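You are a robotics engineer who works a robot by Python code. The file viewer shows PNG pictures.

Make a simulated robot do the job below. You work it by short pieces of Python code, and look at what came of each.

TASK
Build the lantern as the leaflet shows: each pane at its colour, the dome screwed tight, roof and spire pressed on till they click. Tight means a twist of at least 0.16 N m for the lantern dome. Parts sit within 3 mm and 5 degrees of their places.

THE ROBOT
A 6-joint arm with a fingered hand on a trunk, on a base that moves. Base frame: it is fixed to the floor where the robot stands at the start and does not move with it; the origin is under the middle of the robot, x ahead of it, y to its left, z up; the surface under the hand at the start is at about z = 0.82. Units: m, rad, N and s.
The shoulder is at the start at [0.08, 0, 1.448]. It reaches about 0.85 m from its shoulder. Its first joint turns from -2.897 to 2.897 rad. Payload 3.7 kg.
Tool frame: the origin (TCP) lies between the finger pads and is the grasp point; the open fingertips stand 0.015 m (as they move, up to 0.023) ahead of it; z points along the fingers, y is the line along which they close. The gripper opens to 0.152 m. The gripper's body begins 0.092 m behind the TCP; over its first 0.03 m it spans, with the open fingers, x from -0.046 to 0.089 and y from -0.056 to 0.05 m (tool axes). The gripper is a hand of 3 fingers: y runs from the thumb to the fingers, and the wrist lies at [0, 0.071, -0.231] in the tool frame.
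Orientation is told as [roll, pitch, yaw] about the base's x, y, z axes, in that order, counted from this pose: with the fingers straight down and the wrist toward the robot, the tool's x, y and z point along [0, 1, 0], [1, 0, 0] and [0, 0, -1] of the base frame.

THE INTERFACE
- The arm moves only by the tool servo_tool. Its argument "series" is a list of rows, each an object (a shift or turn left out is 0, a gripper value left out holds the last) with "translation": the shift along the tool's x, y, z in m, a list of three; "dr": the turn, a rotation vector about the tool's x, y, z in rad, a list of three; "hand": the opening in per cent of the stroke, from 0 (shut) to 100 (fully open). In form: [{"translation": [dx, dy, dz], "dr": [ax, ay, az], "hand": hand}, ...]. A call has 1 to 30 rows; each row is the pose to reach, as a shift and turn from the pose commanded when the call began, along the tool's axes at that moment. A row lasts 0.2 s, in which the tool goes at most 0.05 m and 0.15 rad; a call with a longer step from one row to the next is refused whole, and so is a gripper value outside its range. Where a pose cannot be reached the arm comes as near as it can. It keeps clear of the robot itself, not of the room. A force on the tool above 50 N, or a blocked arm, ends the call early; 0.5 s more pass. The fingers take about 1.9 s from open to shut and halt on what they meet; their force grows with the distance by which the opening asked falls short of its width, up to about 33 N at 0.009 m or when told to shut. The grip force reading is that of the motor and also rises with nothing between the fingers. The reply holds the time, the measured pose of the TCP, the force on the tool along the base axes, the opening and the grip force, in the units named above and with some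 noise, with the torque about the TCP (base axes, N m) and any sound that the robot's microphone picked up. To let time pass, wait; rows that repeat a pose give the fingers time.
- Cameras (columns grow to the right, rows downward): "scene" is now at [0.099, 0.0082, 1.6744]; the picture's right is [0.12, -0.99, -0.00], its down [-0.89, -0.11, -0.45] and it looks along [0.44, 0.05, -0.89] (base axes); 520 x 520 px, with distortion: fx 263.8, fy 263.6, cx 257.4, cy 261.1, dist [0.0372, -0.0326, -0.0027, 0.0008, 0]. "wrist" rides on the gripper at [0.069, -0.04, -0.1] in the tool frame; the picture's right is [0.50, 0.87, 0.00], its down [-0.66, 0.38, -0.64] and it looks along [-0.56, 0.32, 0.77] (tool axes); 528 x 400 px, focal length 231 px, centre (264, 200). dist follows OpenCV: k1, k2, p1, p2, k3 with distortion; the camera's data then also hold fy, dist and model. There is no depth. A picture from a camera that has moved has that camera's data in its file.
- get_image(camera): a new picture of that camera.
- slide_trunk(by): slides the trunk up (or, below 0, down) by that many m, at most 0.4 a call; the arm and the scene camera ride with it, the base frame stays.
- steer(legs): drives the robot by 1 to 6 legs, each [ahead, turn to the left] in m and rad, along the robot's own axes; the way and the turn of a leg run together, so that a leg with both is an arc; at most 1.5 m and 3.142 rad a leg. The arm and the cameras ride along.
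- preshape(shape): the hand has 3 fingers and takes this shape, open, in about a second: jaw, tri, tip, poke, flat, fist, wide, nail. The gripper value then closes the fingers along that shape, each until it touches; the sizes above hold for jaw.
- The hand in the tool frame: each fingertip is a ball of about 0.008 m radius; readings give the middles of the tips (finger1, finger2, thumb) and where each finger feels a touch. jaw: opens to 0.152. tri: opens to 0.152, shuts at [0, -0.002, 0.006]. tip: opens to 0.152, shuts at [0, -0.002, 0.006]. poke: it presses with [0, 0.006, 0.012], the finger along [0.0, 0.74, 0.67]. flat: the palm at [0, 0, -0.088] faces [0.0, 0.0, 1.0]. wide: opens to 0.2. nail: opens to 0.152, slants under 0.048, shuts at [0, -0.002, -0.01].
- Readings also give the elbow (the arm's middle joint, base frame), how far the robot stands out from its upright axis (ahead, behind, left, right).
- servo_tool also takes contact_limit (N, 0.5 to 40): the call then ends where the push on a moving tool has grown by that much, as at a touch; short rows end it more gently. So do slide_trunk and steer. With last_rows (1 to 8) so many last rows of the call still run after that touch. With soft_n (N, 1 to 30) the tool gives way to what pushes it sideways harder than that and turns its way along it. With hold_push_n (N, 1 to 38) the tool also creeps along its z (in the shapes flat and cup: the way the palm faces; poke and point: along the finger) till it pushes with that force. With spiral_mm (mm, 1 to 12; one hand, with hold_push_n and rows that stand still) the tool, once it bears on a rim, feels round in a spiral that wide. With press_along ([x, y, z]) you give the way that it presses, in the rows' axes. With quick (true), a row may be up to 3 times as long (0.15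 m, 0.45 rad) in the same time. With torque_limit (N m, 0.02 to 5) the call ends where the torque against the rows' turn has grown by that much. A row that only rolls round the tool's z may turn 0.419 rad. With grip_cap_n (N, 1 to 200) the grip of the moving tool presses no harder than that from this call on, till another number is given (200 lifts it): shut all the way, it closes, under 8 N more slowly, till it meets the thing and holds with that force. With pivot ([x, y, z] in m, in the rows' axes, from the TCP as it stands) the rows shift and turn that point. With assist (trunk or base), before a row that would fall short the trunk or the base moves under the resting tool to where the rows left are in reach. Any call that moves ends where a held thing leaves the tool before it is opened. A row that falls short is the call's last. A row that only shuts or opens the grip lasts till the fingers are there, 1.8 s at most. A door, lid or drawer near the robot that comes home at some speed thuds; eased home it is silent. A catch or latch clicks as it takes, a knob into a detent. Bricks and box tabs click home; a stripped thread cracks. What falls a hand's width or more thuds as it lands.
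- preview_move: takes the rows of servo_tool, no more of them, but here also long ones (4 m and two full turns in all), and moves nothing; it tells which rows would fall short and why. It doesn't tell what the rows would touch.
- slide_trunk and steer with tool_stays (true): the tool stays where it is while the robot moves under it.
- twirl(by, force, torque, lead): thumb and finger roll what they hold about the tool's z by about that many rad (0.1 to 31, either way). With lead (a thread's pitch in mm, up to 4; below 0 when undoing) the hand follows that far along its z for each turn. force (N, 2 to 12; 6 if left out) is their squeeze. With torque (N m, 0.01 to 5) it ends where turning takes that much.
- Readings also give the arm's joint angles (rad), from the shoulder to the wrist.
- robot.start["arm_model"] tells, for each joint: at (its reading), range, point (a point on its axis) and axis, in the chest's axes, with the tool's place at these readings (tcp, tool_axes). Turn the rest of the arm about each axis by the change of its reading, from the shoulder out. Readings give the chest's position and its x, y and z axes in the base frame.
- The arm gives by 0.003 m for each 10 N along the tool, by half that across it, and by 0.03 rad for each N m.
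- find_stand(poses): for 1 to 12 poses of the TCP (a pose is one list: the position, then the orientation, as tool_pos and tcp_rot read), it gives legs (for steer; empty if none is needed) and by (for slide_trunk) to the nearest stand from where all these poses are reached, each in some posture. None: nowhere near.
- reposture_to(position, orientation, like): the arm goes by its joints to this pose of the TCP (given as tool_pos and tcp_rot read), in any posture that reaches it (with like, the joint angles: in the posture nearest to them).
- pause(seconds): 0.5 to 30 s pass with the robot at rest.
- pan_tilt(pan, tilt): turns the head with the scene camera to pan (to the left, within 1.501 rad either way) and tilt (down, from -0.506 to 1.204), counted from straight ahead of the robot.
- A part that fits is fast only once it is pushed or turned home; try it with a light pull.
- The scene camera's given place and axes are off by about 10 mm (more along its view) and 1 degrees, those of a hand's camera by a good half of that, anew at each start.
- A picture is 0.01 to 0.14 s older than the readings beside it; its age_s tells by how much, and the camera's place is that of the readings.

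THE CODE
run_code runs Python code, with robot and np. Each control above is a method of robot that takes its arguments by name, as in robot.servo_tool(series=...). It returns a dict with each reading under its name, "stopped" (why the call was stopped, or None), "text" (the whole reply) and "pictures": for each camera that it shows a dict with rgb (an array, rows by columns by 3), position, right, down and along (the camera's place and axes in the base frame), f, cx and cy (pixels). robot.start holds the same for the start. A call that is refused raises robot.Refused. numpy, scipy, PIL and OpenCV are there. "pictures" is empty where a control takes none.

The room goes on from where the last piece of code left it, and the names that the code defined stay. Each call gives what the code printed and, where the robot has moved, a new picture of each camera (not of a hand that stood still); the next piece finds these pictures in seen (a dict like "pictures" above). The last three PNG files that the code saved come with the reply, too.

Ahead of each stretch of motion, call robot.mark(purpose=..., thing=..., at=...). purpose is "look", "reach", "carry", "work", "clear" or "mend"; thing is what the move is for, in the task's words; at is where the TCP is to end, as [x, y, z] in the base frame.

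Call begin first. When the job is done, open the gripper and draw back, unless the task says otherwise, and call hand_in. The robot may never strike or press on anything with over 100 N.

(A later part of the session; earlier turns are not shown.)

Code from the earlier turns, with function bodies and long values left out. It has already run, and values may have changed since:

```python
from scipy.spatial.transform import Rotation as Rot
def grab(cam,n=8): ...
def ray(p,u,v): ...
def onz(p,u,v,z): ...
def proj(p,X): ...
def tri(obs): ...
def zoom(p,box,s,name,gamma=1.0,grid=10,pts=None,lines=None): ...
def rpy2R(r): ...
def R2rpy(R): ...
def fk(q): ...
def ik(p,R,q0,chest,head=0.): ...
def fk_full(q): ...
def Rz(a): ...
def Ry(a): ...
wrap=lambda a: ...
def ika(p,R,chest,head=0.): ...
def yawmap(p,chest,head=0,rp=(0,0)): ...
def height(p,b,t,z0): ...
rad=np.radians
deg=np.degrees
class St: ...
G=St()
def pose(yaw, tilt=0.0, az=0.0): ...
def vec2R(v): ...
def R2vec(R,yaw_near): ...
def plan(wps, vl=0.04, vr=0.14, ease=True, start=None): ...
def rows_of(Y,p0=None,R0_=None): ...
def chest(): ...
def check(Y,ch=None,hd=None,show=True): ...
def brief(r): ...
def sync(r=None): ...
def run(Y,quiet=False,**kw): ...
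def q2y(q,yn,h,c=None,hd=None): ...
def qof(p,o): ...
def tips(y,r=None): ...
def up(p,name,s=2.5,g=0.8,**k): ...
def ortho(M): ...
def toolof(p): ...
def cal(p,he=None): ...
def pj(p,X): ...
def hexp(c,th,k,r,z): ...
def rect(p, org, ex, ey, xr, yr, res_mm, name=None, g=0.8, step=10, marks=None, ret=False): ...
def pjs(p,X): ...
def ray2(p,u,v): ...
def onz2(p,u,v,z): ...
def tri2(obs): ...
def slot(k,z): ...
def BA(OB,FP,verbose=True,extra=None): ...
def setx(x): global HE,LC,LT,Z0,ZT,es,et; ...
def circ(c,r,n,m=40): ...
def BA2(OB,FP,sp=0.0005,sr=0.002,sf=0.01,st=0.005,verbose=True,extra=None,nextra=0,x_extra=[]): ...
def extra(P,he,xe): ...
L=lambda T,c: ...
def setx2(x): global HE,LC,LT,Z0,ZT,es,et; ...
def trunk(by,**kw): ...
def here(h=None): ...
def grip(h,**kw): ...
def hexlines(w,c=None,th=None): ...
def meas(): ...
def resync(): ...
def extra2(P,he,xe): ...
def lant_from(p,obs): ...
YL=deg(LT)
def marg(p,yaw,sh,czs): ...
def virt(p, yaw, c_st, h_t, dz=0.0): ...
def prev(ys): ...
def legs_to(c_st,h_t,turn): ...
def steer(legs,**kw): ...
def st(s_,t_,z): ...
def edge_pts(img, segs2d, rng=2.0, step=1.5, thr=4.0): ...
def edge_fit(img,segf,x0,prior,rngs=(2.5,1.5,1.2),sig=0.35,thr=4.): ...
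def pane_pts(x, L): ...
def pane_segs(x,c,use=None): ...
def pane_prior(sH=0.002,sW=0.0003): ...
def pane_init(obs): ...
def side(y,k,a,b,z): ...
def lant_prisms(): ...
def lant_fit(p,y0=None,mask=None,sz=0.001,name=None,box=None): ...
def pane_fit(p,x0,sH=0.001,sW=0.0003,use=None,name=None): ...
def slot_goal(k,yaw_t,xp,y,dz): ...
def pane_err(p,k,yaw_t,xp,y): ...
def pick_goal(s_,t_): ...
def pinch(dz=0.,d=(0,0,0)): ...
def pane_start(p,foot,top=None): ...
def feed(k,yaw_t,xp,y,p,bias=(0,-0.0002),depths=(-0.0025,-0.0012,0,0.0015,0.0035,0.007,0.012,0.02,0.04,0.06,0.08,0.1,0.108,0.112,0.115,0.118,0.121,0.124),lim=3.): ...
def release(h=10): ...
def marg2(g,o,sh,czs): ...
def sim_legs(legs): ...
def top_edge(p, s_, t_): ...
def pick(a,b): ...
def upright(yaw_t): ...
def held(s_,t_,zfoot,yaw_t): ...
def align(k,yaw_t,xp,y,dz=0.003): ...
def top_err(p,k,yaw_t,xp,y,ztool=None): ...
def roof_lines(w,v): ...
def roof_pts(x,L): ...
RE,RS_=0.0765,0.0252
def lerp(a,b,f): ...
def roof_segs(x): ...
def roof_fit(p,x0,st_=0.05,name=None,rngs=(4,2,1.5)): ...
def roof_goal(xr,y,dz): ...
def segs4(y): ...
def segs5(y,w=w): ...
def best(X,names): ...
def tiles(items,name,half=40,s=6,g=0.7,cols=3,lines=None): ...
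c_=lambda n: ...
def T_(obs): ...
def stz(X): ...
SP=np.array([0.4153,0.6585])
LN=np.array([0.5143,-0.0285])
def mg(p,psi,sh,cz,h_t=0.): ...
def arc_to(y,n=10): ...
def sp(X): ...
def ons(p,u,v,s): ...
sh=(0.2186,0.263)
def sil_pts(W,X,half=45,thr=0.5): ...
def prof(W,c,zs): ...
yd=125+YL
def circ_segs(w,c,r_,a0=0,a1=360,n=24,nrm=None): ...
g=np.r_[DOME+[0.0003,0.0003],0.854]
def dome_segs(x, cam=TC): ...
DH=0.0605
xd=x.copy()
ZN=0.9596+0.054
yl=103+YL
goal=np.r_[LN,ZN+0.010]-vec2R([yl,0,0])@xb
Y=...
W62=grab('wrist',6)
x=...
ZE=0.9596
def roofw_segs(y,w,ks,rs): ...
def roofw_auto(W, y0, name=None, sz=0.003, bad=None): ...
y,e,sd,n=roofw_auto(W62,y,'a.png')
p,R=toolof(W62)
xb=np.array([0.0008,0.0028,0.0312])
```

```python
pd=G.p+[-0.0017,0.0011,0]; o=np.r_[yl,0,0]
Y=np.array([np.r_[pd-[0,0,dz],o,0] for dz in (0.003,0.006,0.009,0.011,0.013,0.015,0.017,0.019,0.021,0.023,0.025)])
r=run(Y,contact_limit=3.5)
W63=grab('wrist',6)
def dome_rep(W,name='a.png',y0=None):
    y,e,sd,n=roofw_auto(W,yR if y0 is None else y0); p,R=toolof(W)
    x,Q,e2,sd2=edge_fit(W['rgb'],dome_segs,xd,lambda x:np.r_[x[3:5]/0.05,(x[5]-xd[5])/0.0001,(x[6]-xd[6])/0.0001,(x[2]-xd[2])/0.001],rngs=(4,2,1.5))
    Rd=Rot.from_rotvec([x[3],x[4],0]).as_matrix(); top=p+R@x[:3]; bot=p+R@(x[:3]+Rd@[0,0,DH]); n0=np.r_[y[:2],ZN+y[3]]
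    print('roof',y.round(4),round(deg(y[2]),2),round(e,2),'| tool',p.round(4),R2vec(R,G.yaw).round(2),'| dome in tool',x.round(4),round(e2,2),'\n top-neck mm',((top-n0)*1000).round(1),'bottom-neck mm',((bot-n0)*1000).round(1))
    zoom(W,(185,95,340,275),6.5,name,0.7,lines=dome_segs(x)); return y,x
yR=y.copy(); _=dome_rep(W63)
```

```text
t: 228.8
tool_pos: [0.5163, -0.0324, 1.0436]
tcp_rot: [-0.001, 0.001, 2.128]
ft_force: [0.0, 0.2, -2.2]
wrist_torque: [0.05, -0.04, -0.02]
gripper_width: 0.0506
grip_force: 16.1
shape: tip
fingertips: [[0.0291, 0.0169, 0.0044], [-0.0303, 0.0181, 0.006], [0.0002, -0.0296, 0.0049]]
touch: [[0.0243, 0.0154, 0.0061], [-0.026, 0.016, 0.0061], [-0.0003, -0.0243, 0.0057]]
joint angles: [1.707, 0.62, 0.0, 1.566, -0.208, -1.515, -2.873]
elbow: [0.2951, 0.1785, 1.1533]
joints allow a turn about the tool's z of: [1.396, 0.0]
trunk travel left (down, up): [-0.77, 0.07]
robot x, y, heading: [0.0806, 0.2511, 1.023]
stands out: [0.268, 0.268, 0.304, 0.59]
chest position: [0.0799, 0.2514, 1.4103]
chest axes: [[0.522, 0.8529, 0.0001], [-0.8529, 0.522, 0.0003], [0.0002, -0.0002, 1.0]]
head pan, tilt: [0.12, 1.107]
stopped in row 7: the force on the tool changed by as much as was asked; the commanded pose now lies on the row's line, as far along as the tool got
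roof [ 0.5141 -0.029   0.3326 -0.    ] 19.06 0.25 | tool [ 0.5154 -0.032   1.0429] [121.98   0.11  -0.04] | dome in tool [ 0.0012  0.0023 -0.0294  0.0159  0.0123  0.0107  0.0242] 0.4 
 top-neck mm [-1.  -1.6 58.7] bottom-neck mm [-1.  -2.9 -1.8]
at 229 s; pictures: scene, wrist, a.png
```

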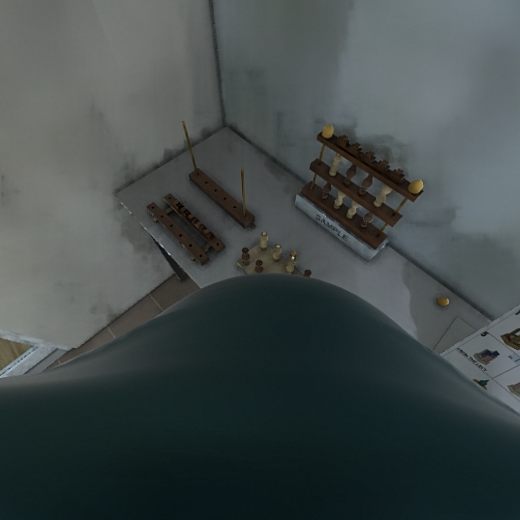

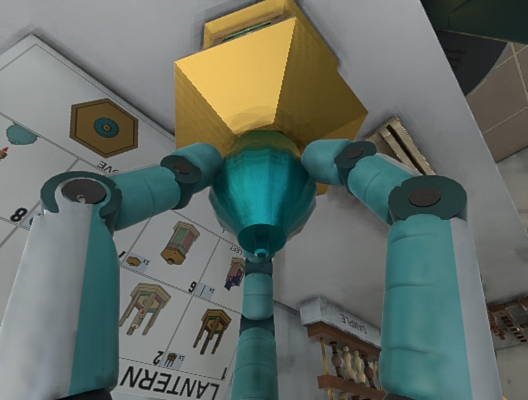

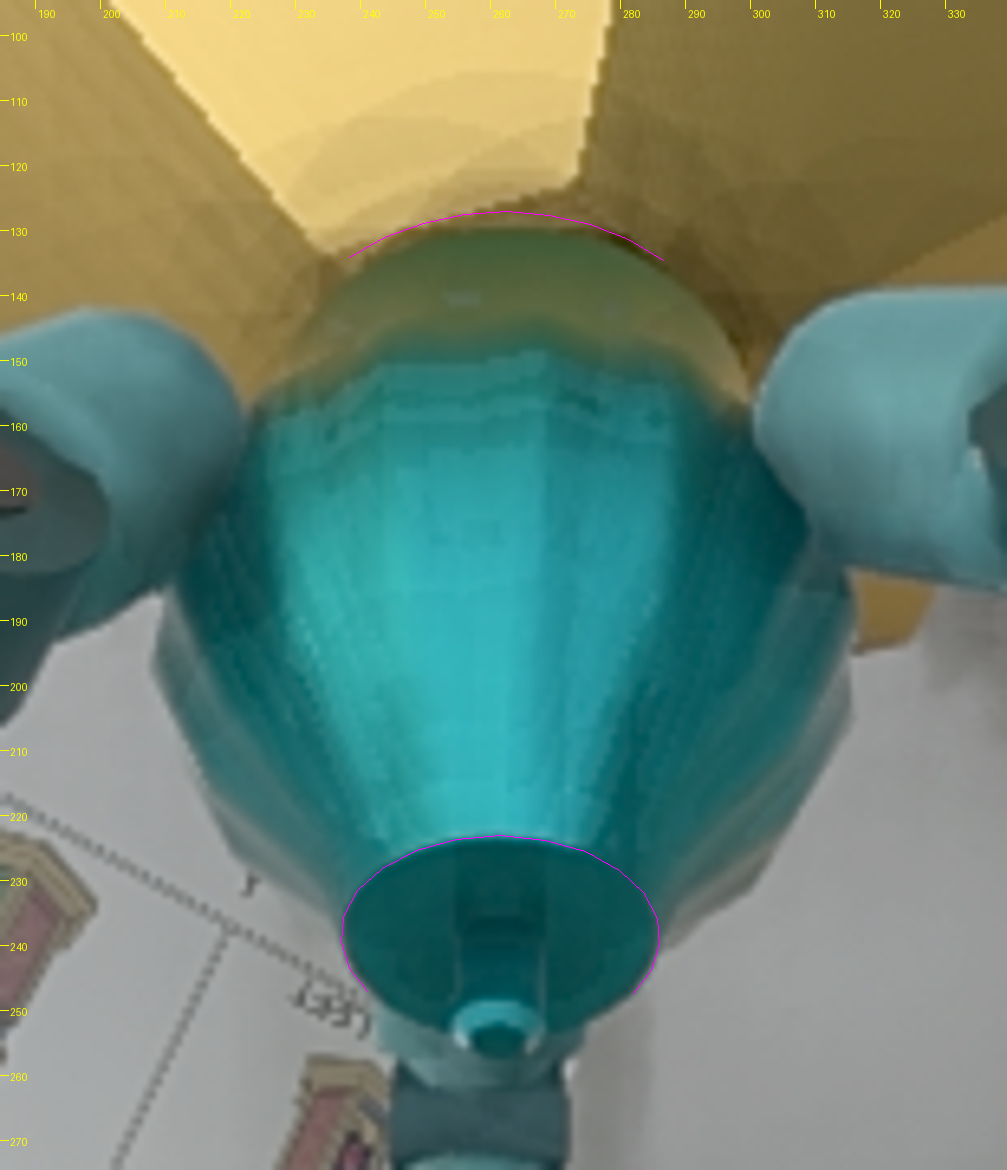

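```python
def turn(angs,piv,hand=None,**kw):
    rows=[dict(dr=[0,0,float(a)]) for a in angs]
    if hand is not None:
        for r_ in rows: r_['hand']=hand
    r=robot.servo_tool(series=rows,pivot=list(map(float,piv)),**kw); G.last=r
    print(r['text'].split('joint angles')[0], r['text'].split('head pan, tilt')[1]); print('allow',r.get("joints allow a turn about the tool's z of"))
    G.yaw-=deg(angs[-1]); resync(); return r
robot.mark(purpose='work',thing='dome',at=[0.5143,-0.0288,1.035])
r=turn([0.05,0.17,0.31,0.45,0.59,0.73,0.87,1.01,1.14,1.22,1.25],[-0.0005,0.0033,0],hold_push_n=4,torque_limit=0.15)
W64=grab('wrist',6); _=dome_rep(W64)
```

```text
t: 231.5
tool_pos: [0.5131, -0.0302, 1.0441]
tcp_rot: [-0.008, 0.0, 0.873]
ft_force: [1.2, -0.4, 2.6]
wrist_torque: [0.04, -0.04, 0.02]
gripper_width: 0.0506
grip_force: 15.7
shape: tip
fingertips: [[0.0291, 0.0169, 0.0044], [-0.0303, 0.0181, 0.006], [0.0002, -0.0296, 0.0049]]
touch: [[0.0243, 0.0158, 0.0064], [-0.0255, 0.0152, 0.0067], [0.0, -0.024, 0.0068]]
 : [0.12, 1.107]
allow [0.175, -1.396]
roof [ 0.5151 -0.0279  0.334   0.0003] 19.14 0.23 | tool [ 0.5127 -0.03    1.0422] [50.2   0.23 -0.29] | dome in tool [ 0.0006  0.0025 -0.0293  0.0161 -0.0001  0.0107  0.0242] 0.37 
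 top-neck mm [-1.5  0.3 57.6] bottom-neck mm [-1.8 -0.8 -2.9]
at 232 s; pictures: scene, wrist, a.png
```

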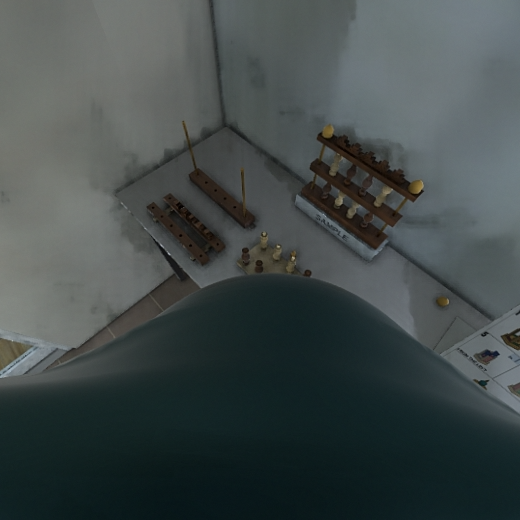

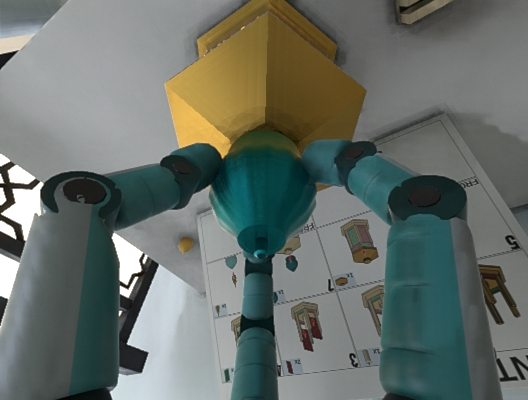

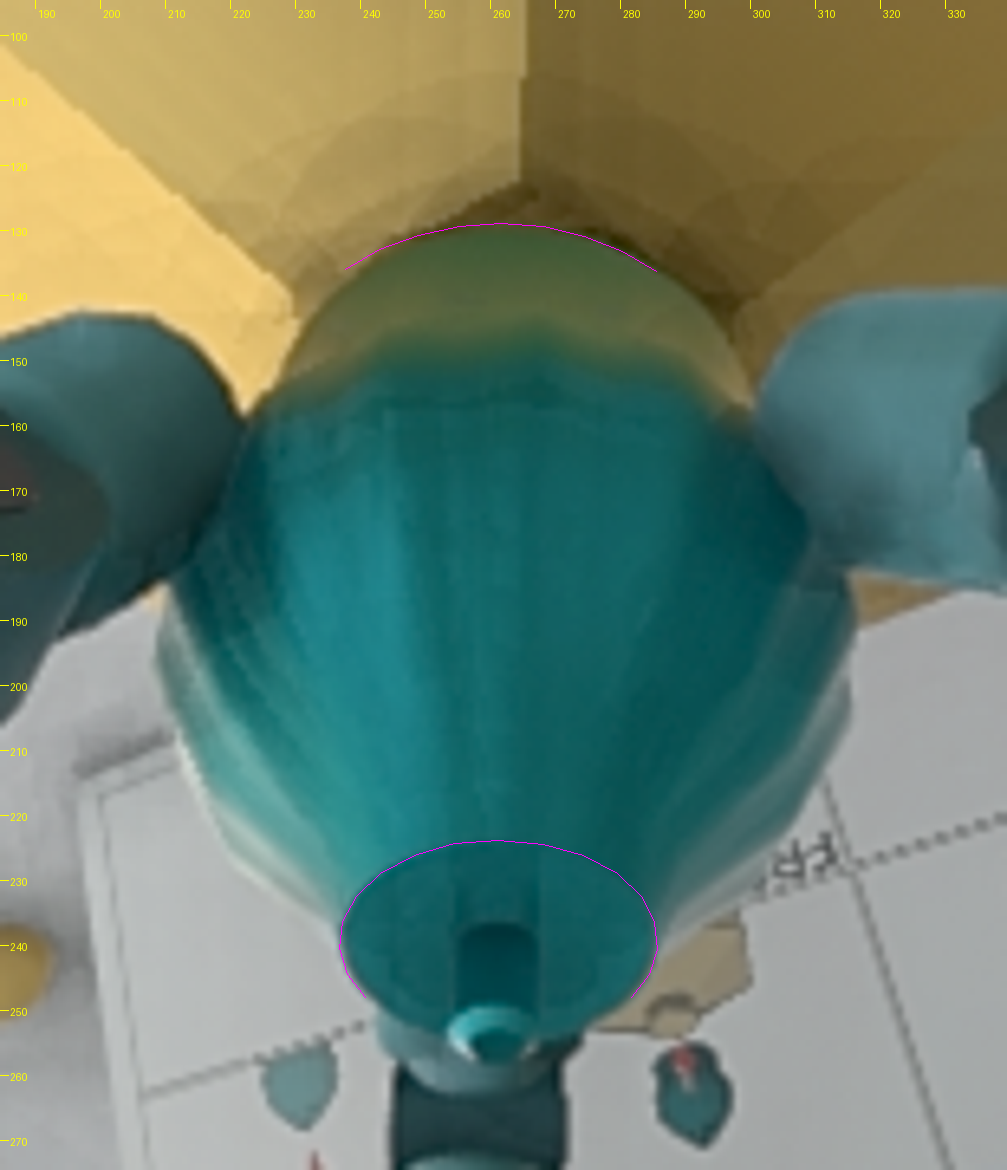

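```python
yR=np.array([0.5151,-0.0279,0.334,0.0003])
pc=np.r_[yR[:2],G.p[2]+0.0005]
r=grip(43,quiet=True)
Y=np.array([np.r_[lerp(G.p,pc,f),G.yaw+(112-G.yaw)*f,0,0,43] for f in np.linspace(0,1,9)[1:]])
print(check(Y,show=False)); r=run(Y)
W65=grab('wrist',6); _=dome_rep(W65)
```

```text
0.12550911012309407
stopped : None | t : 235.6 | tool_pos : [0.5132, -0.0298, 1.0425] | tcp_rot : [0.002, -0.004, 1.958] | ft_force : [-0.4, -0.7, -1.6] | wrist_torque : [0.0, 0.02, 0.03] | gripper_width : 0.0659 | grip_force : 0.1 | fingertips : [[0.036, 0.0207, 0.0057], [-0.035, 0.0198, 0.0056], [-0.0001, -0.0405, 0.0059]] | joint angles : [1.681, 0.627, 0.0, 1.548, -0.326, -1.55, -2.719] | joints allow a turn about the tool's z of : [1.222, -0.175] | trunk travel left (down, up) : [-0.77, 0.07] | robot x, y, heading : [0.0806, 0.251, 1.023] | chest position : [0.0796, 0.2514, 1.4104] | 
err mm [-1.9 -1.9 -0.2]
roof [ 0.5156 -0.0291  0.3355  0.0001] 19.22 0.32 | tool [ 0.5143 -0.029   1.0408] [112.2   -0.15   0.11] | dome in tool [-0.0003 -0.0006 -0.03    0.0163 -0.001   0.0108  0.0242] 0.3 
 top-neck mm [-0.8 -0.3 57.2] bottom-neck mm [-0.5 -1.1 -3.3]
at 236 s; pictures: scene, wrist, a.png
```

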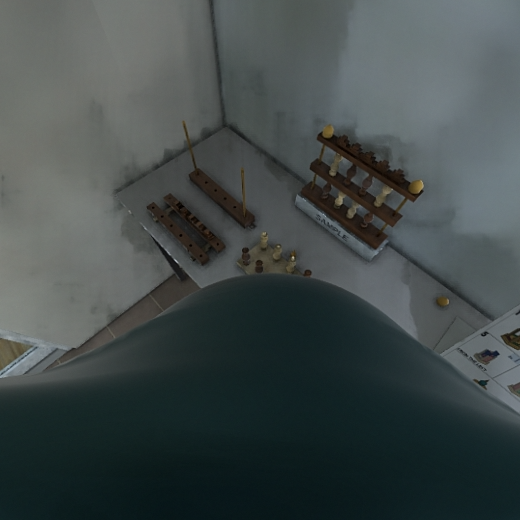

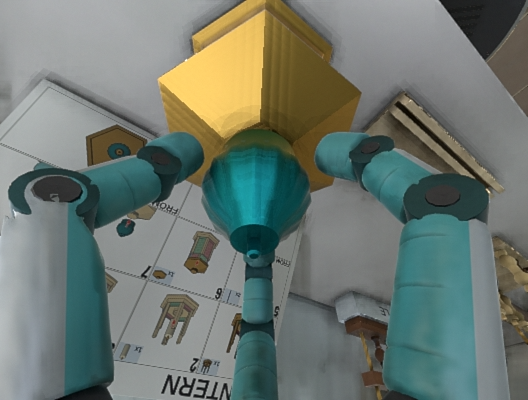

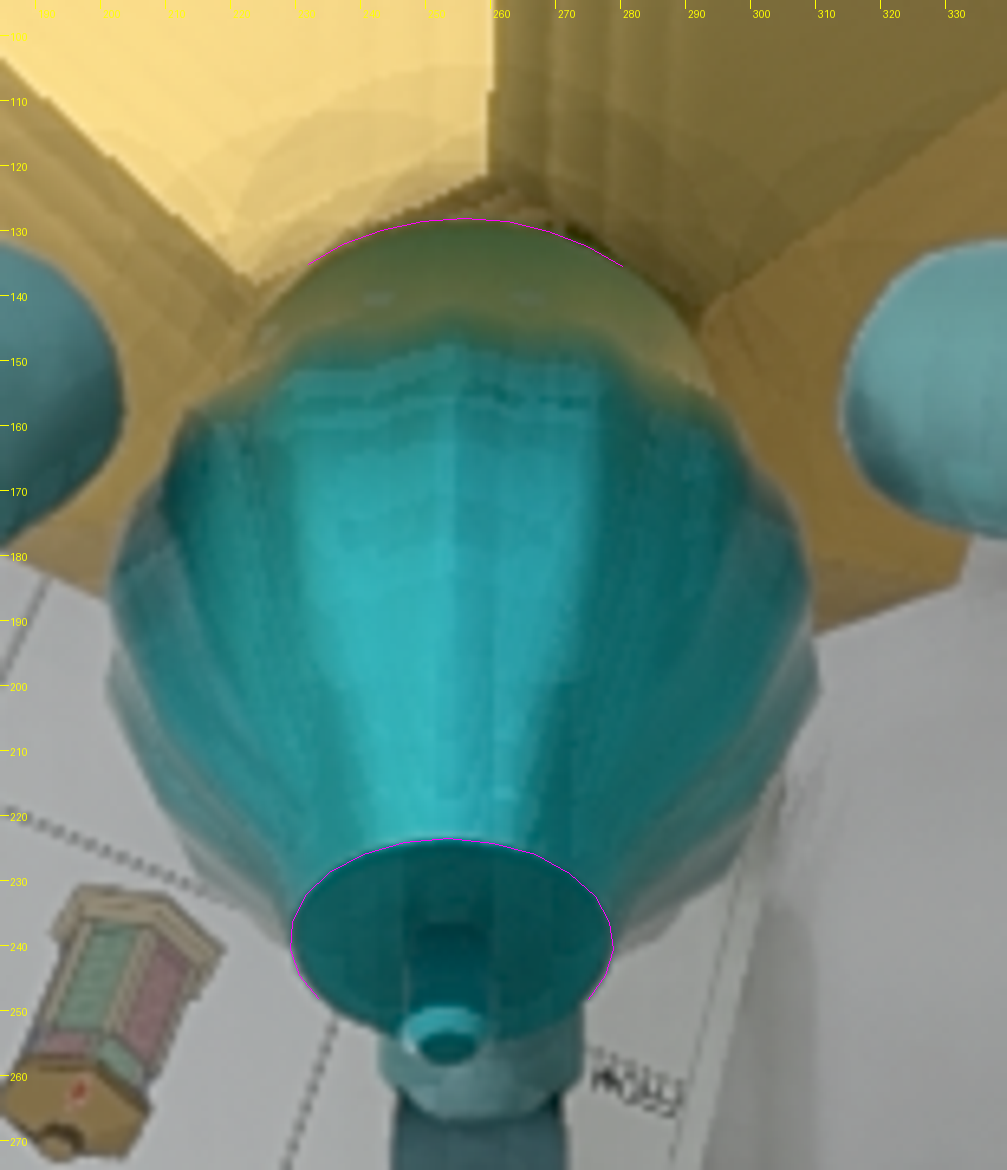

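```python
r=robot.twirl(by=6.3,force=8,torque=0.1,lead=3); G.last=r; print(r['text'])
W66=grab('wrist',6); resync(); _=dome_rep(W66)
```

```text
t: 299.0
tool_pos: [0.516, -0.0301, 1.0344]
tcp_rot: [-0.012, -0.001, 1.074]
ft_force: [0.0, 0.5, -0.8]
mean force: [-0.12, -0.01, -0.71]
wrist_torque: [-0.03, 0.0, 0.01]
gripper_width: 0.0665
grip_force: 0.0
shape: tip
fingertips: [[0.036, 0.0207, 0.0057], [-0.0365, 0.0212, 0.0065], [0.0004, -0.0421, 0.0063]]
joint angles: [1.614, 0.759, 0.0, 1.251, -0.723, -1.836, -1.92]
elbow: [0.3372, 0.1751, 1.1874]
trunk travel left (down, up): [-0.77, 0.07]
robot x, y, heading: [0.0806, 0.251, 1.023]
stands out: [0.268, 0.268, 0.304, 0.588]
chest position: [0.0798, 0.2516, 1.4104]
chest axes: [[0.522, 0.8529, 0.0], [-0.8529, 0.522, 0.0002], [0.0002, -0.0001, 1.0]]
head pan, tilt: [0.12, 1.107]
fingers rolled: 5.061
strokes: 9
roof [ 0.5145 -0.029   0.331   0.0006] 18.96 0.22 | tool [ 0.5154 -0.0298  1.0345] [61.6   0.69 -0.29] | dome in tool [-0.0007  0.003  -0.0298  0.0692  0.0262  0.0108  0.0242] 0.59 
 top-neck mm [ 2.5  1.8 50.2] bottom-neck mm [ -0.1  -1.5 -10.2]
at 299 s; pictures: scene, wrist, a.png
```

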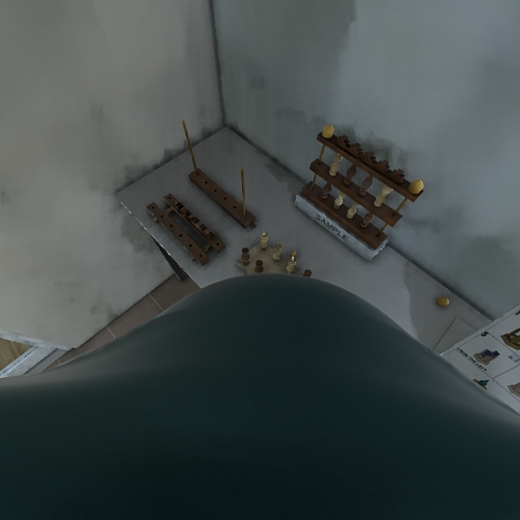

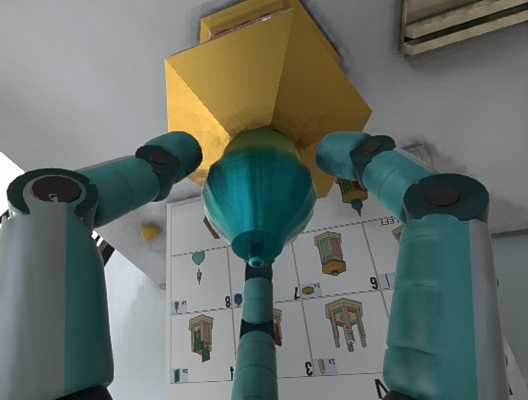

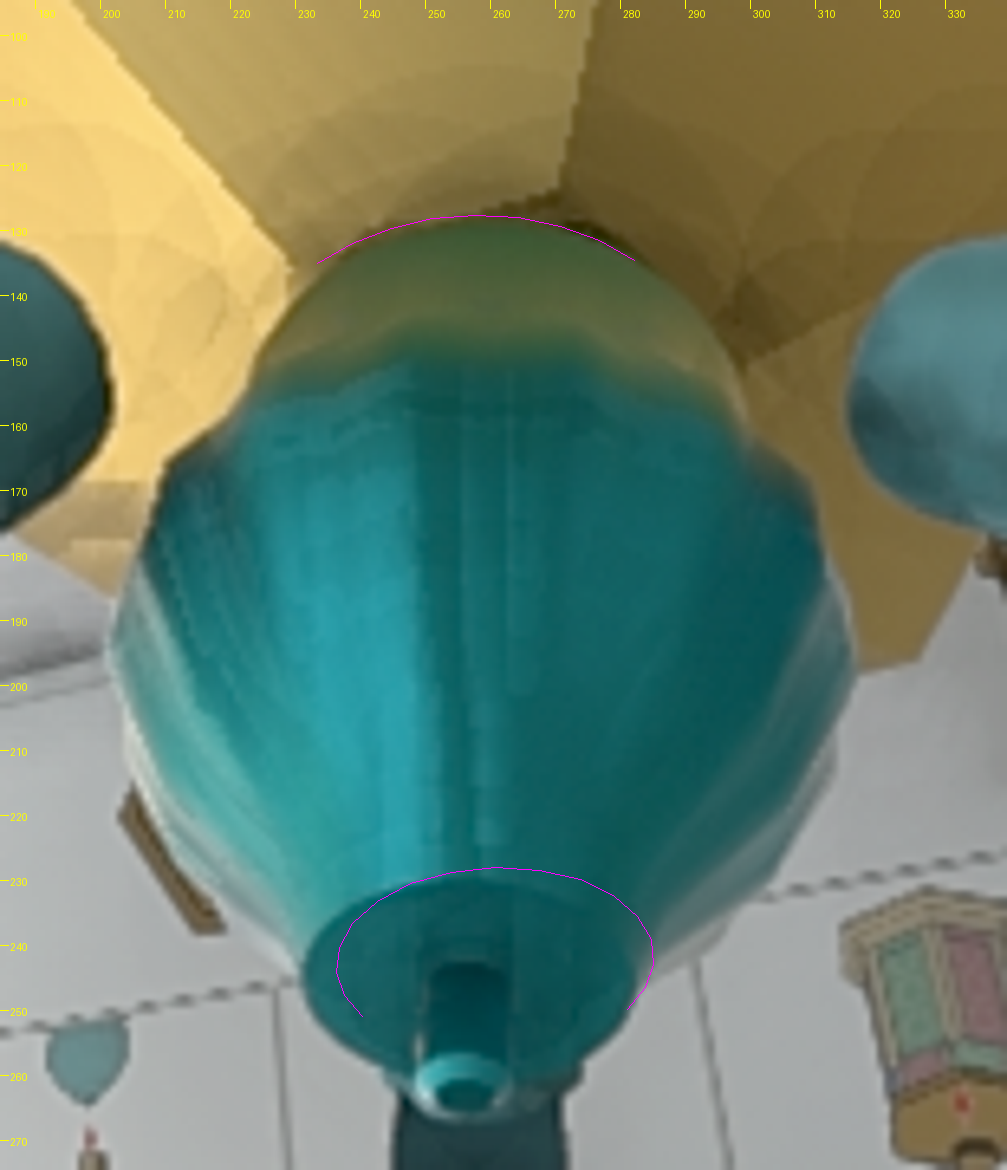

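```python
def dome_h(W,z0,name=None):
    y,e,sd,n=roofw_auto(W,yR); w=cal(W); p,R=toolof(W); az=deg(np.arctan2(*(w['position'][:2]-y[:2])[::-1]))
    lat=np.array([-np.sin(rad(az)),np.cos(rad(az))])
    f=lambda x:circ_segs(w,[*(y[:2]+x[1]*lat),ZN+y[3]+x[0]],x[2],az-115,az+115,16)
    best_=None
    for dz in np.arange(-0.008,0.0041,0.002):
        try: x,Q,e2,sd2=edge_fit(W['rgb'],f,np.r_[z0+dz,0,0.0108],lambda x:np.r_[x[1]/0.002,(x[2]-0.0108)/0.0003],rngs=(3,2,1.5))
        except Exception: continue
        sc=e2+3/np.sqrt(len(Q))
        if best_ is None or sc<best_[0]: best_=(sc,x,e2,len(Q))
    x=best_[1]; ax=R.T@(np.r_[y[:2],p[2]]-p)
    print('top above neck mm',round(x[0]*1000,2),'lat',round(x[1]*1000,2),'r',round(x[2]*1000,2),'e',round(best_[2],2),best_[3],'| roof',y.round(4),round(deg(y[2]),2),'| axis in tool',(ax*1000).round(1),'top in tool z',round((p[2]-ZN-y[3]-x[0])*1000,1))
    if name: zoom(W,(185,95,340,275),6.5,name,0.7,lines=f(x)+circ_segs(w,[*y[:2],ZN+y[3]+x[0]-0.0605],0.0228,az-50,az+50,8))
    return x,y,ax
for W in (W63,W64,W65): dome_h(W,0.057)
_=dome_h(W66,0.054,'a.png')
```

```text
top above neck mm 57.29 lat -0.12 r 10.91 e 0.15 43 | roof [ 0.5141 -0.0291  0.3321  0.    ] 19.03 | axis in tool [-0.4  3.2 -0. ] top in tool z -28.0
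top above neck mm 56.42 lat -0.03 r 10.91 e 0.13 41 | roof [ 0.5151 -0.0279  0.3343  0.0003] 19.15 | axis in tool [-0.5  3.3 -0. ] top in tool z -28.1
top above neck mm 56.61 lat -0.43 r 10.89 e 0.13 45 | roof [ 0.5156 -0.0291  0.3355  0.0001] 19.22 | axis in tool [-1.2 -0.6 -0. ] top in tool z -29.5
top above neck mm 53.99 lat -0.07 r 10.9 e 0.14 43 | roof [ 0.5145 -0.029   0.331   0.0006] 18.96 | axis in tool [ 1.1  0.2 -0. ] top in tool z -33.7
at 299 s; pictures: a.png
```

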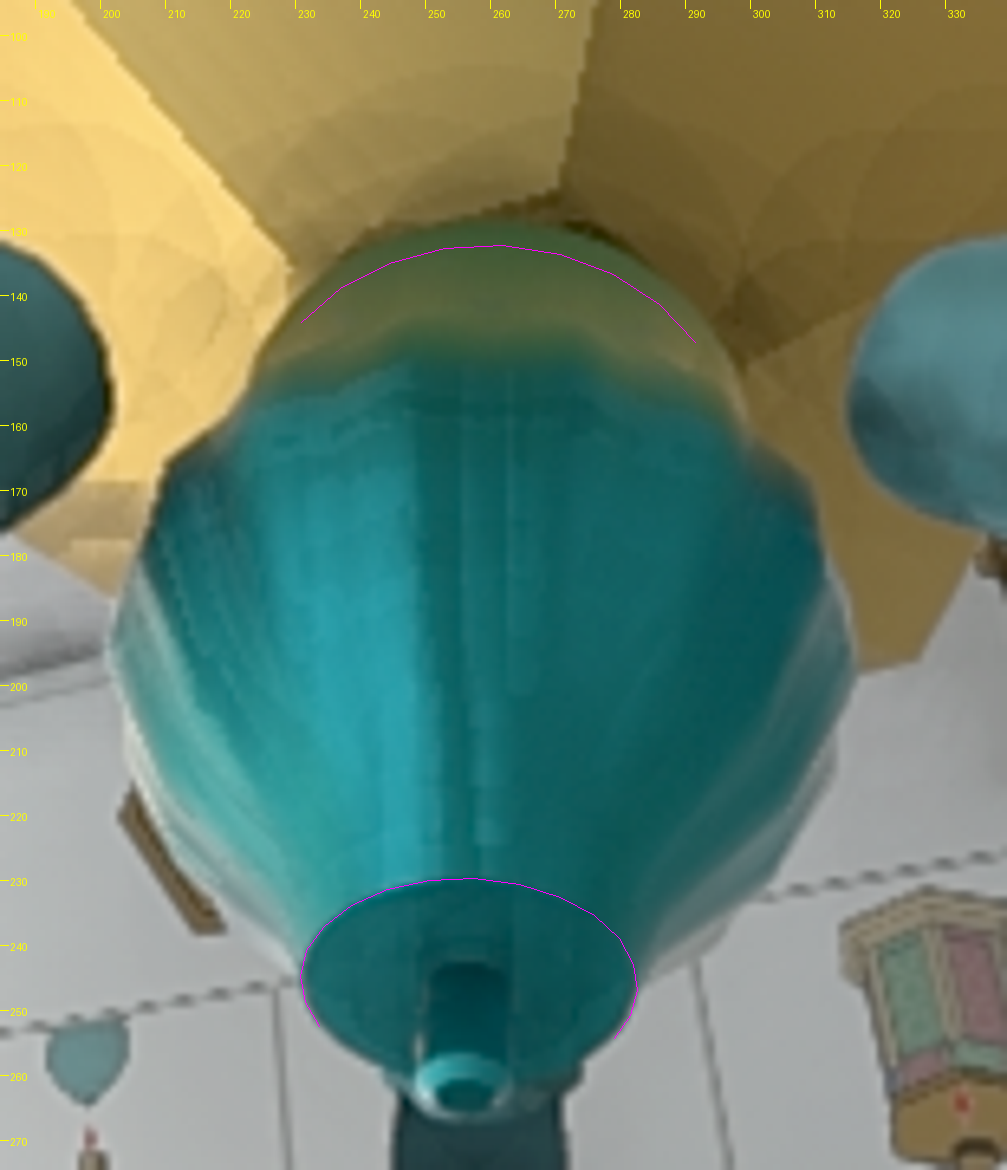

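```python
c,h=chest(); print(c,h)
for cz in (1.41,1.44,1.455,1.47):
    out=[]
    for z in (1.028,1.038):
        ok=[psi for psi in range(-60,130,2) if mg(np.r_[LN,z],psi,sh,cz)>0.06]; out.append((min(ok),max(ok),len(ok)))
    q=[ika(np.r_[LN,1.033],vec2R([psi+YL,0,0]),[c[0],c[1],cz],h) for psi in (105,60,30,15,0)]
    print(cz,out,[round(mg(np.r_[SP,z],180,sh,cz),2) for z in (0.84,0.95,1.05)],[a[0][0][[3,5]].round(2) if a else None for a in q])
```

```text
[0.0798 0.2516 1.4104] 1.0215784942593193
1.41 [(28, 106, 40), (30, 106, 39)] [np.float64(0.58), np.float64(0.41), np.float64(0.25)] [array([ 1.57, -1.49]), array([ 1.37, -1.71]), array([ 1.13, -1.93]), array([ 0.98, -2.04]), array([ 0.82, -2.13])]
1.44 [(16, 108, 47), (20, 108, 45)] [np.float64(0.64), np.float64(0.45), np.float64(0.32)] [array([ 1.51, -1.4 ]), array([ 1.31, -1.64]), array([ 1.06, -1.86]), array([ 0.9 , -1.96]), array([ 0.71, -2.04])]
1.455 [(8, 108, 51), (14, 108, 48)] [np.float64(0.68), np.float64(0.47), np.float64(0.34)] [array([ 1.48, -1.35]), array([ 1.27, -1.6 ]), array([ 1.01, -1.83]), array([ 0.85, -1.92]), array([ 0.64, -1.99])]
1.47 [(2, 108, 54), (-2, 108, 56)] [np.float64(0.61), np.float64(0.5), np.float64(0.36)] [array([ 1.45, -1.3 ]), array([ 1.23, -1.56]), array([ 0.97, -1.79]), array([ 0.79, -1.88]), array([ 0.55, -1.92])]
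at 299 s; pictures: none, as the robot has not moved
```

```python
robot.mark(purpose='work',thing='dome',at=[0.5145,-0.029,1.033])
r=robot.slide_trunk(by=0.06,tool_stays=True); G.last=r; brief(r)
W67=grab('wrist',4); resync(); G.h=43; x,y,ax=dome_h(W67,0.054); print(G.p,G.yaw)
Y0=105+YL; Y1_=12+YL
def back(x,y,W,first=False,y_to=Y0):
    # open, swing back while centring on the dome, close
    p,R=toolof(W); tgt=np.r_[G.p[:2]+(y[:2]-p[:2])*0.8,G.p[2]+(ZN+y[3]+x[0]-0.0288-p[2])]
    n=int(np.ceil(rad(y_to-G.yaw)/0.14))
    fr=np.linspace(0,1,n+1)[1:]
    Y=[] if first else [here(43)]
    Y+=[np.r_[lerp(G.p,tgt,f),G.yaw+(y_to-G.yaw)*f,0,0,43] for f in fr]
    Y+=[np.r_[tgt,y_to,0,0,28]]
    return np.array(Y)
Y=back(x,y,W67,True); print(Y.round(4)); print(prev(Y))
```

```text
stopped : None | t : 300.7 | tool_pos : [0.5167, -0.0294, 1.034] | tcp_rot : [-0.012, -0.001, 1.074] | ft_force : [0.2, -0.5, -0.6] | wrist_torque : [0.04, 0.02, 0.01] | gripper_width : 0.0667 | grip_force : 0.0 | fingertips : [[0.036, 0.0207, 0.0057], [-0.0365, 0.0212, 0.0065], [0.0004, -0.0421, 0.0063]] | joint angles : [1.614, 0.714, 0.0, 1.103, -0.696, -1.689, -1.792] | trunk travel left (down, up) : [-0.83, 0.01] | robot x, y, heading : [0.0806, 0.251, 1.023] | chest position : [0.0784, 0.2506, 1.4706] | 
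top above neck mm 53.91 lat -0.15 r 10.93 e 0.16 45 | roof [ 0.5148 -0.0277  0.3315  0.0015] 19.0 | axis in tool [ 1.2  0.3 -0. ] top in tool z -34.2
[ 0.5157 -0.0285  1.0347] 61.66989098040048
[[  0.5156  -0.0284   1.0354  69.4533   0.       0.      43.    ]
 [  0.5155  -0.0283   1.0361  77.2368   0.       0.      43.    ]
 [  0.5154  -0.0283   1.0368  85.0203   0.       0.      43.    ]
 [  0.5153  -0.0282   1.0375  92.8037   0.       0.      43.    ]
 [  0.5152  -0.0281   1.0381 100.5872   0.       0.      43.    ]
 [  0.5151  -0.028    1.0388 108.3706   0.       0.      43.    ]
 [  0.515   -0.0279   1.0395 116.1541   0.       0.      43.    ]
 [  0.5149  -0.0278   1.0402 123.9375   0.       0.      43.    ]
 [  0.5149  -0.0278   1.0402 123.9375   0.       0.      28.    ]]
every row is in reach
at 301 s; pictures: scene, wrist
```

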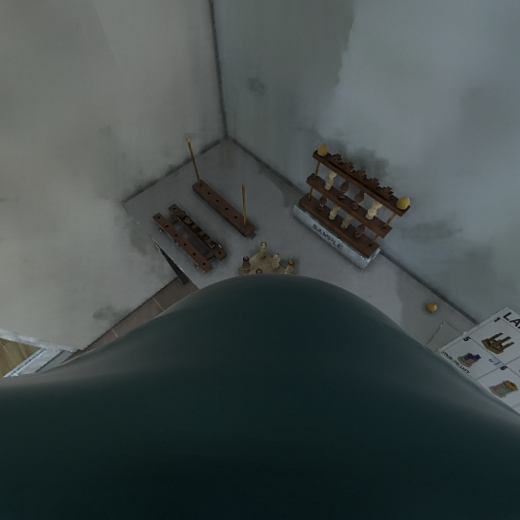

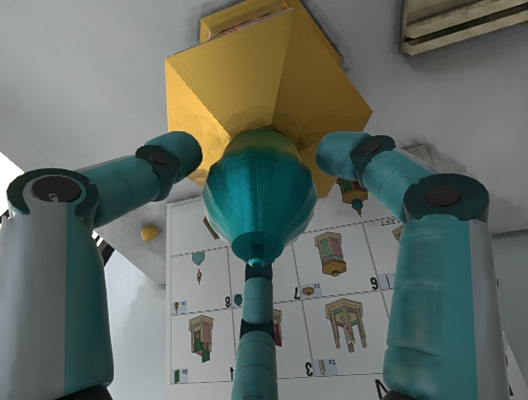

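```python
r=run(Y,grip_cap_n=9)
Wk=grab('wrist',3); x,y,ax=dome_h(Wk,0.054); resync()
def stroke(ax,tot,step=0.15,lim=0.1,feed=True,**kw):
    n=int(np.ceil(tot/step)); a=np.linspace(0,tot,n+1)[1:]
    rows=[dict(translation=[0,0,float(0.003*q/2/np.pi) if feed else 0],dr=[0,0,float(q)]) for q in a]
    r=robot.servo_tool(series=rows,pivot=[float(ax[0]),float(ax[1]),0],torque_limit=lim,**kw); G.last=r
    print({k:r.get(k) for k in ('stopped','t','tool_pos','tcp_rot','ft_force','wrist_torque','gripper_width','grip_force')},r['text'].split('head pan, tilt')[1][15:])
    G.yaw-=deg(tot)/2; resync(); return r
r=stroke(ax,rad(G.yaw-Y1_))
Wk=grab('wrist',3); x,y,ax=dome_h(Wk,0.053,'a.png'); print(G.yaw)
```

```text
stopped : None | t : 303.3 | tool_pos : [0.5146, -0.0307, 1.0406] | tcp_rot : [-0.004, 0.002, 2.157] | ft_force : [1.0, 0.4, 0.2] | wrist_torque : [0.01, -0.02, -0.01] | gripper_width : 0.0531 | grip_force : 9.6 | fingertips : [[0.0283, 0.0173, 0.0048], [-0.0297, 0.0165, 0.0061], [0.0, -0.0345, 0.0063]] | touch : [[0.0235, 0.0158, 0.0059], [-0.0254, 0.0154, 0.0064], [0.0002, -0.0284, 0.0055]] | joint angles : [1.71, 0.536, 0.0, 1.463, -0.192, -1.325, -2.864] | joints allow a turn about the tool's z of : [1.92, 0.0] | trunk travel left (down, up) : [-0.83, 0.01] | robot x, y, heading : [0.0806, 0.2511, 1.023] | chest position : [0.0787, 0.2506, 1.4705] | 
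err mm [-0.3 -2.9  0.4]
top above neck mm 54.17 lat -0.06 r 10.95 e 0.15 45 | roof [ 0.5144 -0.028   0.333  -0.    ] 19.08 | axis in tool [-0.3 -0.   0. ] top in tool z -28.0
{'stopped': None, 't': 306.5, 'tool_pos': [0.515, -0.0298, 1.041], 'tcp_rot': [0.001, 0.002, 0.538], 'ft_force': [0.1, 0.8, 0.7], 'wrist_torque': [0.0, -0.04, 0.04], 'gripper_width': 0.0531, 'grip_force': 8.9} 
top above neck mm 53.56 lat 0.0 r 10.93 e 0.18 45 | roof [ 0.515  -0.0286  0.3354  0.0013] 19.22 | axis in tool [ 0.1  0.2 -0. ] top in tool z -27.9
30.985978012067335
at 307 s; pictures: scene, wrist, a.png
```

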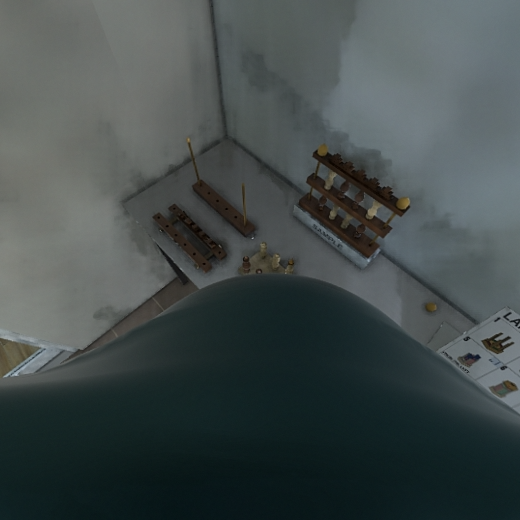

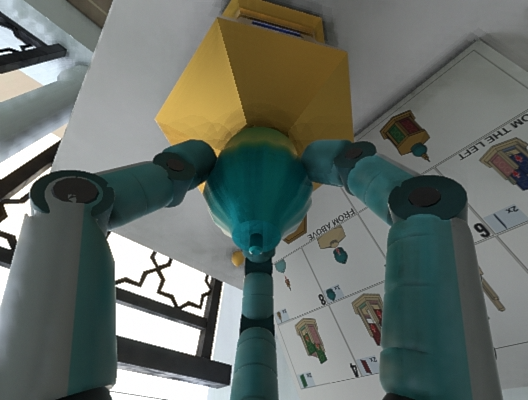

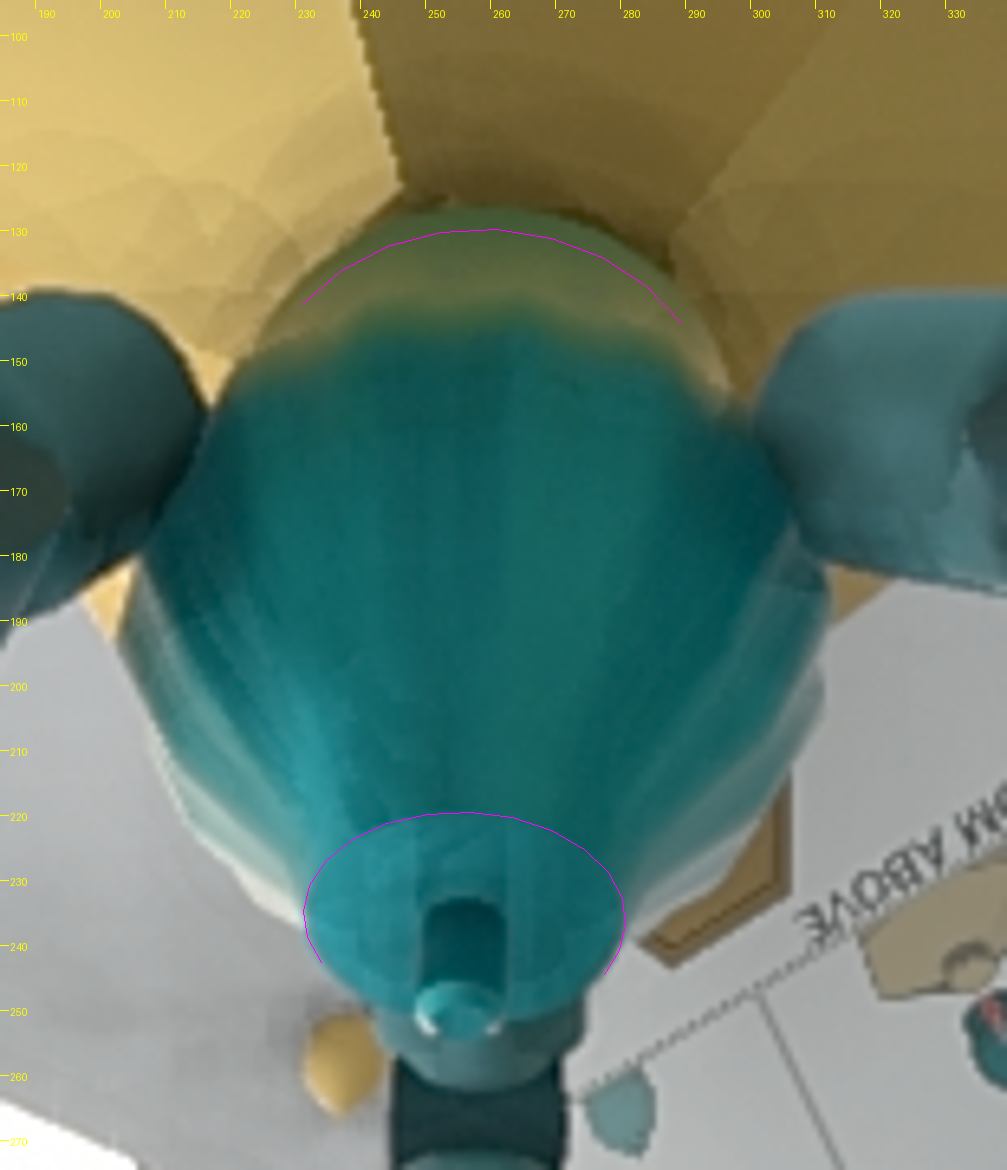

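```python
TOT=rad(93)
def ret(a,close=28,**kw):
    n=int(np.ceil(a/0.33)); rows=[dict(hand=43)]+[dict(dr=[0,0,-float(q)],hand=43) for q in np.linspace(0,a,n+1)[1:]]+[dict(dr=[0,0,-float(a)],hand=close)]
    r=robot.servo_tool(series=rows,**kw); G.last=r; G.h=close; return r
def fwd(a,step=0.16,lim=0.1,**kw):
    n=int(np.ceil(a/step)); rows=[dict(translation=[0,0,float(0.003*q/2/np.pi)],dr=[0,0,float(q)]) for q in np.linspace(0,a,n+1)[1:]]
    r=robot.servo_tool(series=rows,torque_limit=lim,**kw); G.last=r; return r
def sh_(r): print({k:r.get(k) for k in ('stopped','t','tool_pos','tcp_rot','ft_force','wrist_torque','gripper_width','grip_force')},r['text'].split('head pan, tilt')[1][15:])
for i in range(3):
    r=ret(TOT); sh_(r)
    if r['stopped'] or r['grip_force']<4: break
    r=fwd(TOT); sh_(r)
    if r['stopped']: break
G.yaw=deg(r['tcp_rot'][2]); resync()
Wk=grab('wrist',3); x,y,ax=dome_h(Wk,0.051,'a.png'); print(G.yaw)
```

```text
{'stopped': None, 't': 310.2, 'tool_pos': [0.5154, -0.0301, 1.0414], 'tcp_rot': [-0.001, 0.003, 2.162], 'ft_force': [1.2, -0.6, 0.4], 'wrist_torque': [-0.05, 0.01, -0.01], 'gripper_width': 0.054, 'grip_force': 8.9} 
{'stopped': None, 't': 312.9, 'tool_pos': [0.5151, -0.0298, 1.0406], 'tcp_rot': [-0.002, 0.003, 0.537], 'ft_force': [3.2, -0.8, 0.8], 'wrist_torque': [-0.02, 0.02, 0.05], 'gripper_width': 0.0539, 'grip_force': 9.2} 
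{'stopped': None, 't': 316.0, 'tool_pos': [0.5138, -0.0284, 1.0409], 'tcp_rot': [0.0, 0.004, 2.167], 'ft_force': [0.2, 1.2, 0.6], 'wrist_torque': [0.02, 0.01, 0.01], 'gripper_width': 0.0553, 'grip_force': 9.1} 
{'stopped': None, 't': 318.7, 'tool_pos': [0.5148, -0.0285, 1.039], 'tcp_rot': [-0.005, 0.003, 0.538], 'ft_force': [3.1, 0.1, 2.4], 'wrist_torque': [-0.04, -0.11, 0.03], 'gripper_width': 0.0545, 'grip_force': 9.3} 
{'stopped': None, 't': 321.9, 'tool_pos': [0.5137, -0.0296, 1.0384], 'tcp_rot': [0.002, 0.002, 2.157], 'ft_force': [0.3, -0.5, -0.5], 'wrist_torque': [-0.02, -0.04, -0.03], 'gripper_width': 0.0547, 'grip_force': 9.1} 
{'stopped': None, 't': 324.5, 'tool_pos': [0.5159, -0.0284, 1.0383], 'tcp_rot': [-0.004, 0.005, 0.538], 'ft_force': [0.7, 2.1, -0.8], 'wrist_torque': [0.03, -0.05, 0.01], 'gripper_width': 0.0545, 'grip_force': 9.1} 
top above neck mm 51.07 lat 0.05 r 10.93 e 0.16 45 | roof [ 0.5158 -0.028   0.3205  0.0008] 18.36 | axis in tool [-0.1 -0.5  0. ] top in tool z -27.8
30.762823115480757
at 324 s; pictures: scene, wrist, a.png
```

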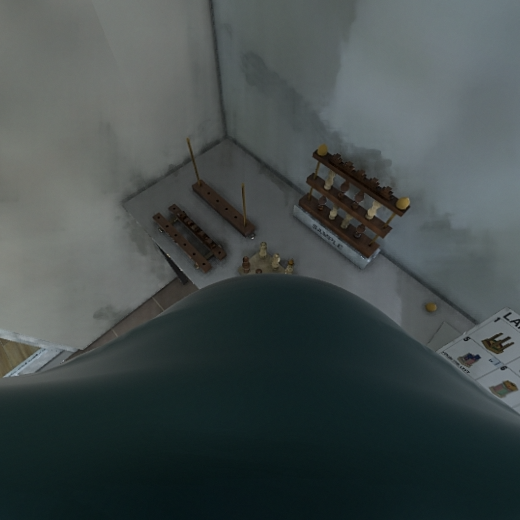

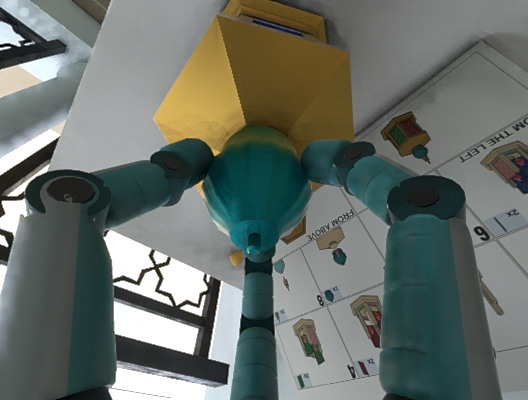

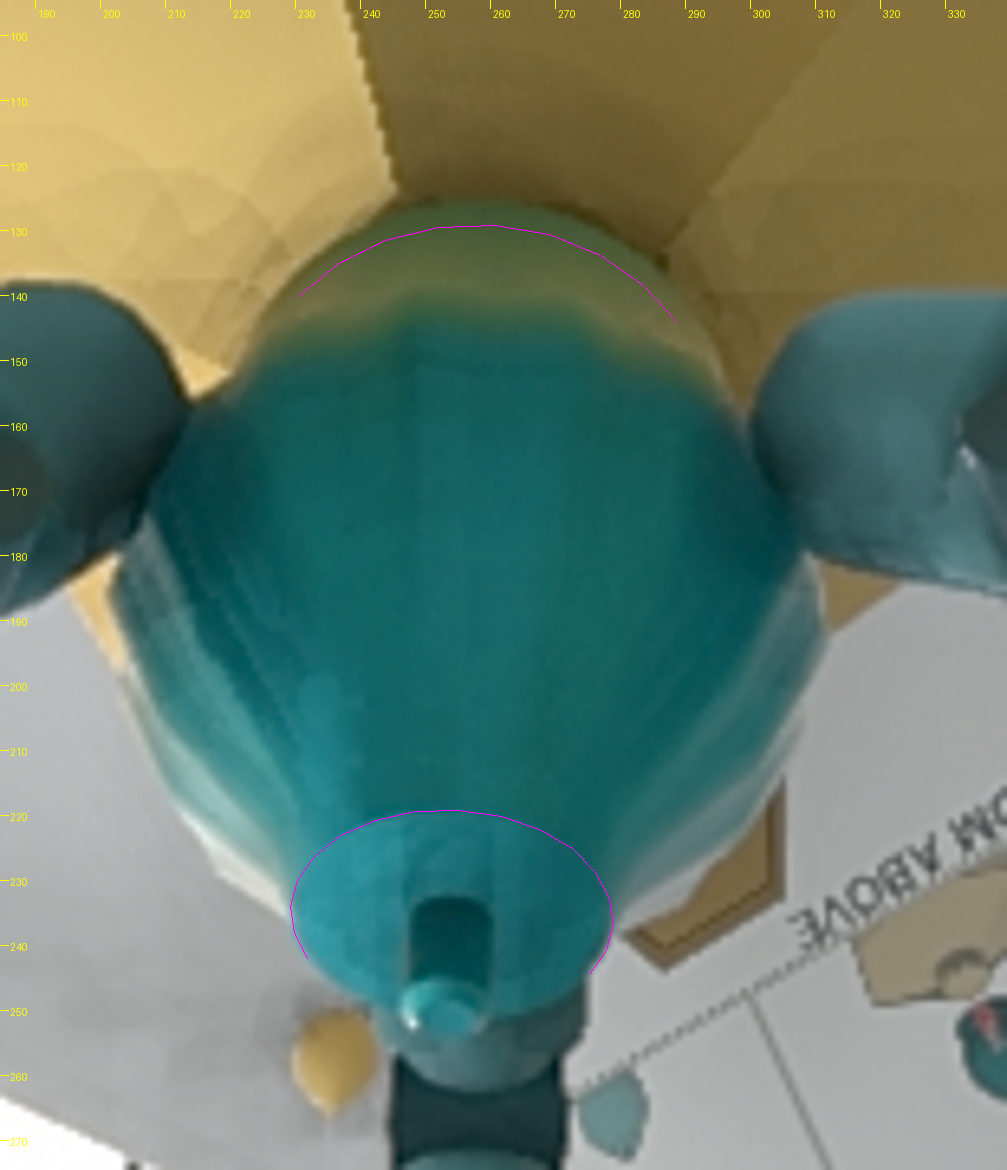

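```python
yR=y.copy()
for i in range(2):
    r=ret(TOT); sh_(r)
    if r['stopped'] or r['grip_force']<4: break
    r=fwd(TOT,step=0.14); sh_(r)
    if r['stopped']: break
G.yaw=deg(r['tcp_rot'][2]); resync()
Wk=grab('wrist',3); x,y,ax=dome_h(Wk,0.050,'a.png'); print(G.yaw)
```

```text
{'stopped': None, 't': 328.0, 'tool_pos': [0.5137, -0.0284, 1.0373], 'tcp_rot': [0.0, 0.0, 2.161], 'ft_force': [1.0, 0.8, 0.5], 'wrist_torque': [0.04, -0.01, 0.01], 'gripper_width': 0.055, 'grip_force': 8.6} 
{'stopped': None, 't': 330.8, 'tool_pos': [0.5155, -0.0279, 1.0381], 'tcp_rot': [-0.001, 0.005, 0.536], 'ft_force': [2.8, 0.6, -0.4], 'wrist_torque': [-0.01, -0.05, 0.06], 'gripper_width': 0.0539, 'grip_force': 9.5} 
{'stopped': None, 't': 334.1, 'tool_pos': [0.5133, -0.0295, 1.0377], 'tcp_rot': [-0.003, -0.001, 2.161], 'ft_force': [0.7, 0.1, -0.8], 'wrist_torque': [-0.04, 0.03, -0.01], 'gripper_width': 0.0536, 'grip_force': 8.8} 
{'stopped': None, 't': 336.9, 'tool_pos': [0.5139, -0.0278, 1.0365], 'tcp_rot': [-0.002, 0.003, 0.54], 'ft_force': [1.1, 1.3, 1.9], 'wrist_torque': [0.02, -0.03, 0.02], 'gripper_width': 0.0532, 'grip_force': 8.9} 
top above neck mm 49.65 lat -0.05 r 10.97 e 0.12 43 | roof [ 0.5163 -0.0284  0.3205 -0.0005] 18.37 | axis in tool [-0.4 -0.1  0. ] top in tool z -27.0
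31.053135003654262
at 337 s; pictures: scene, wrist, a.png
```

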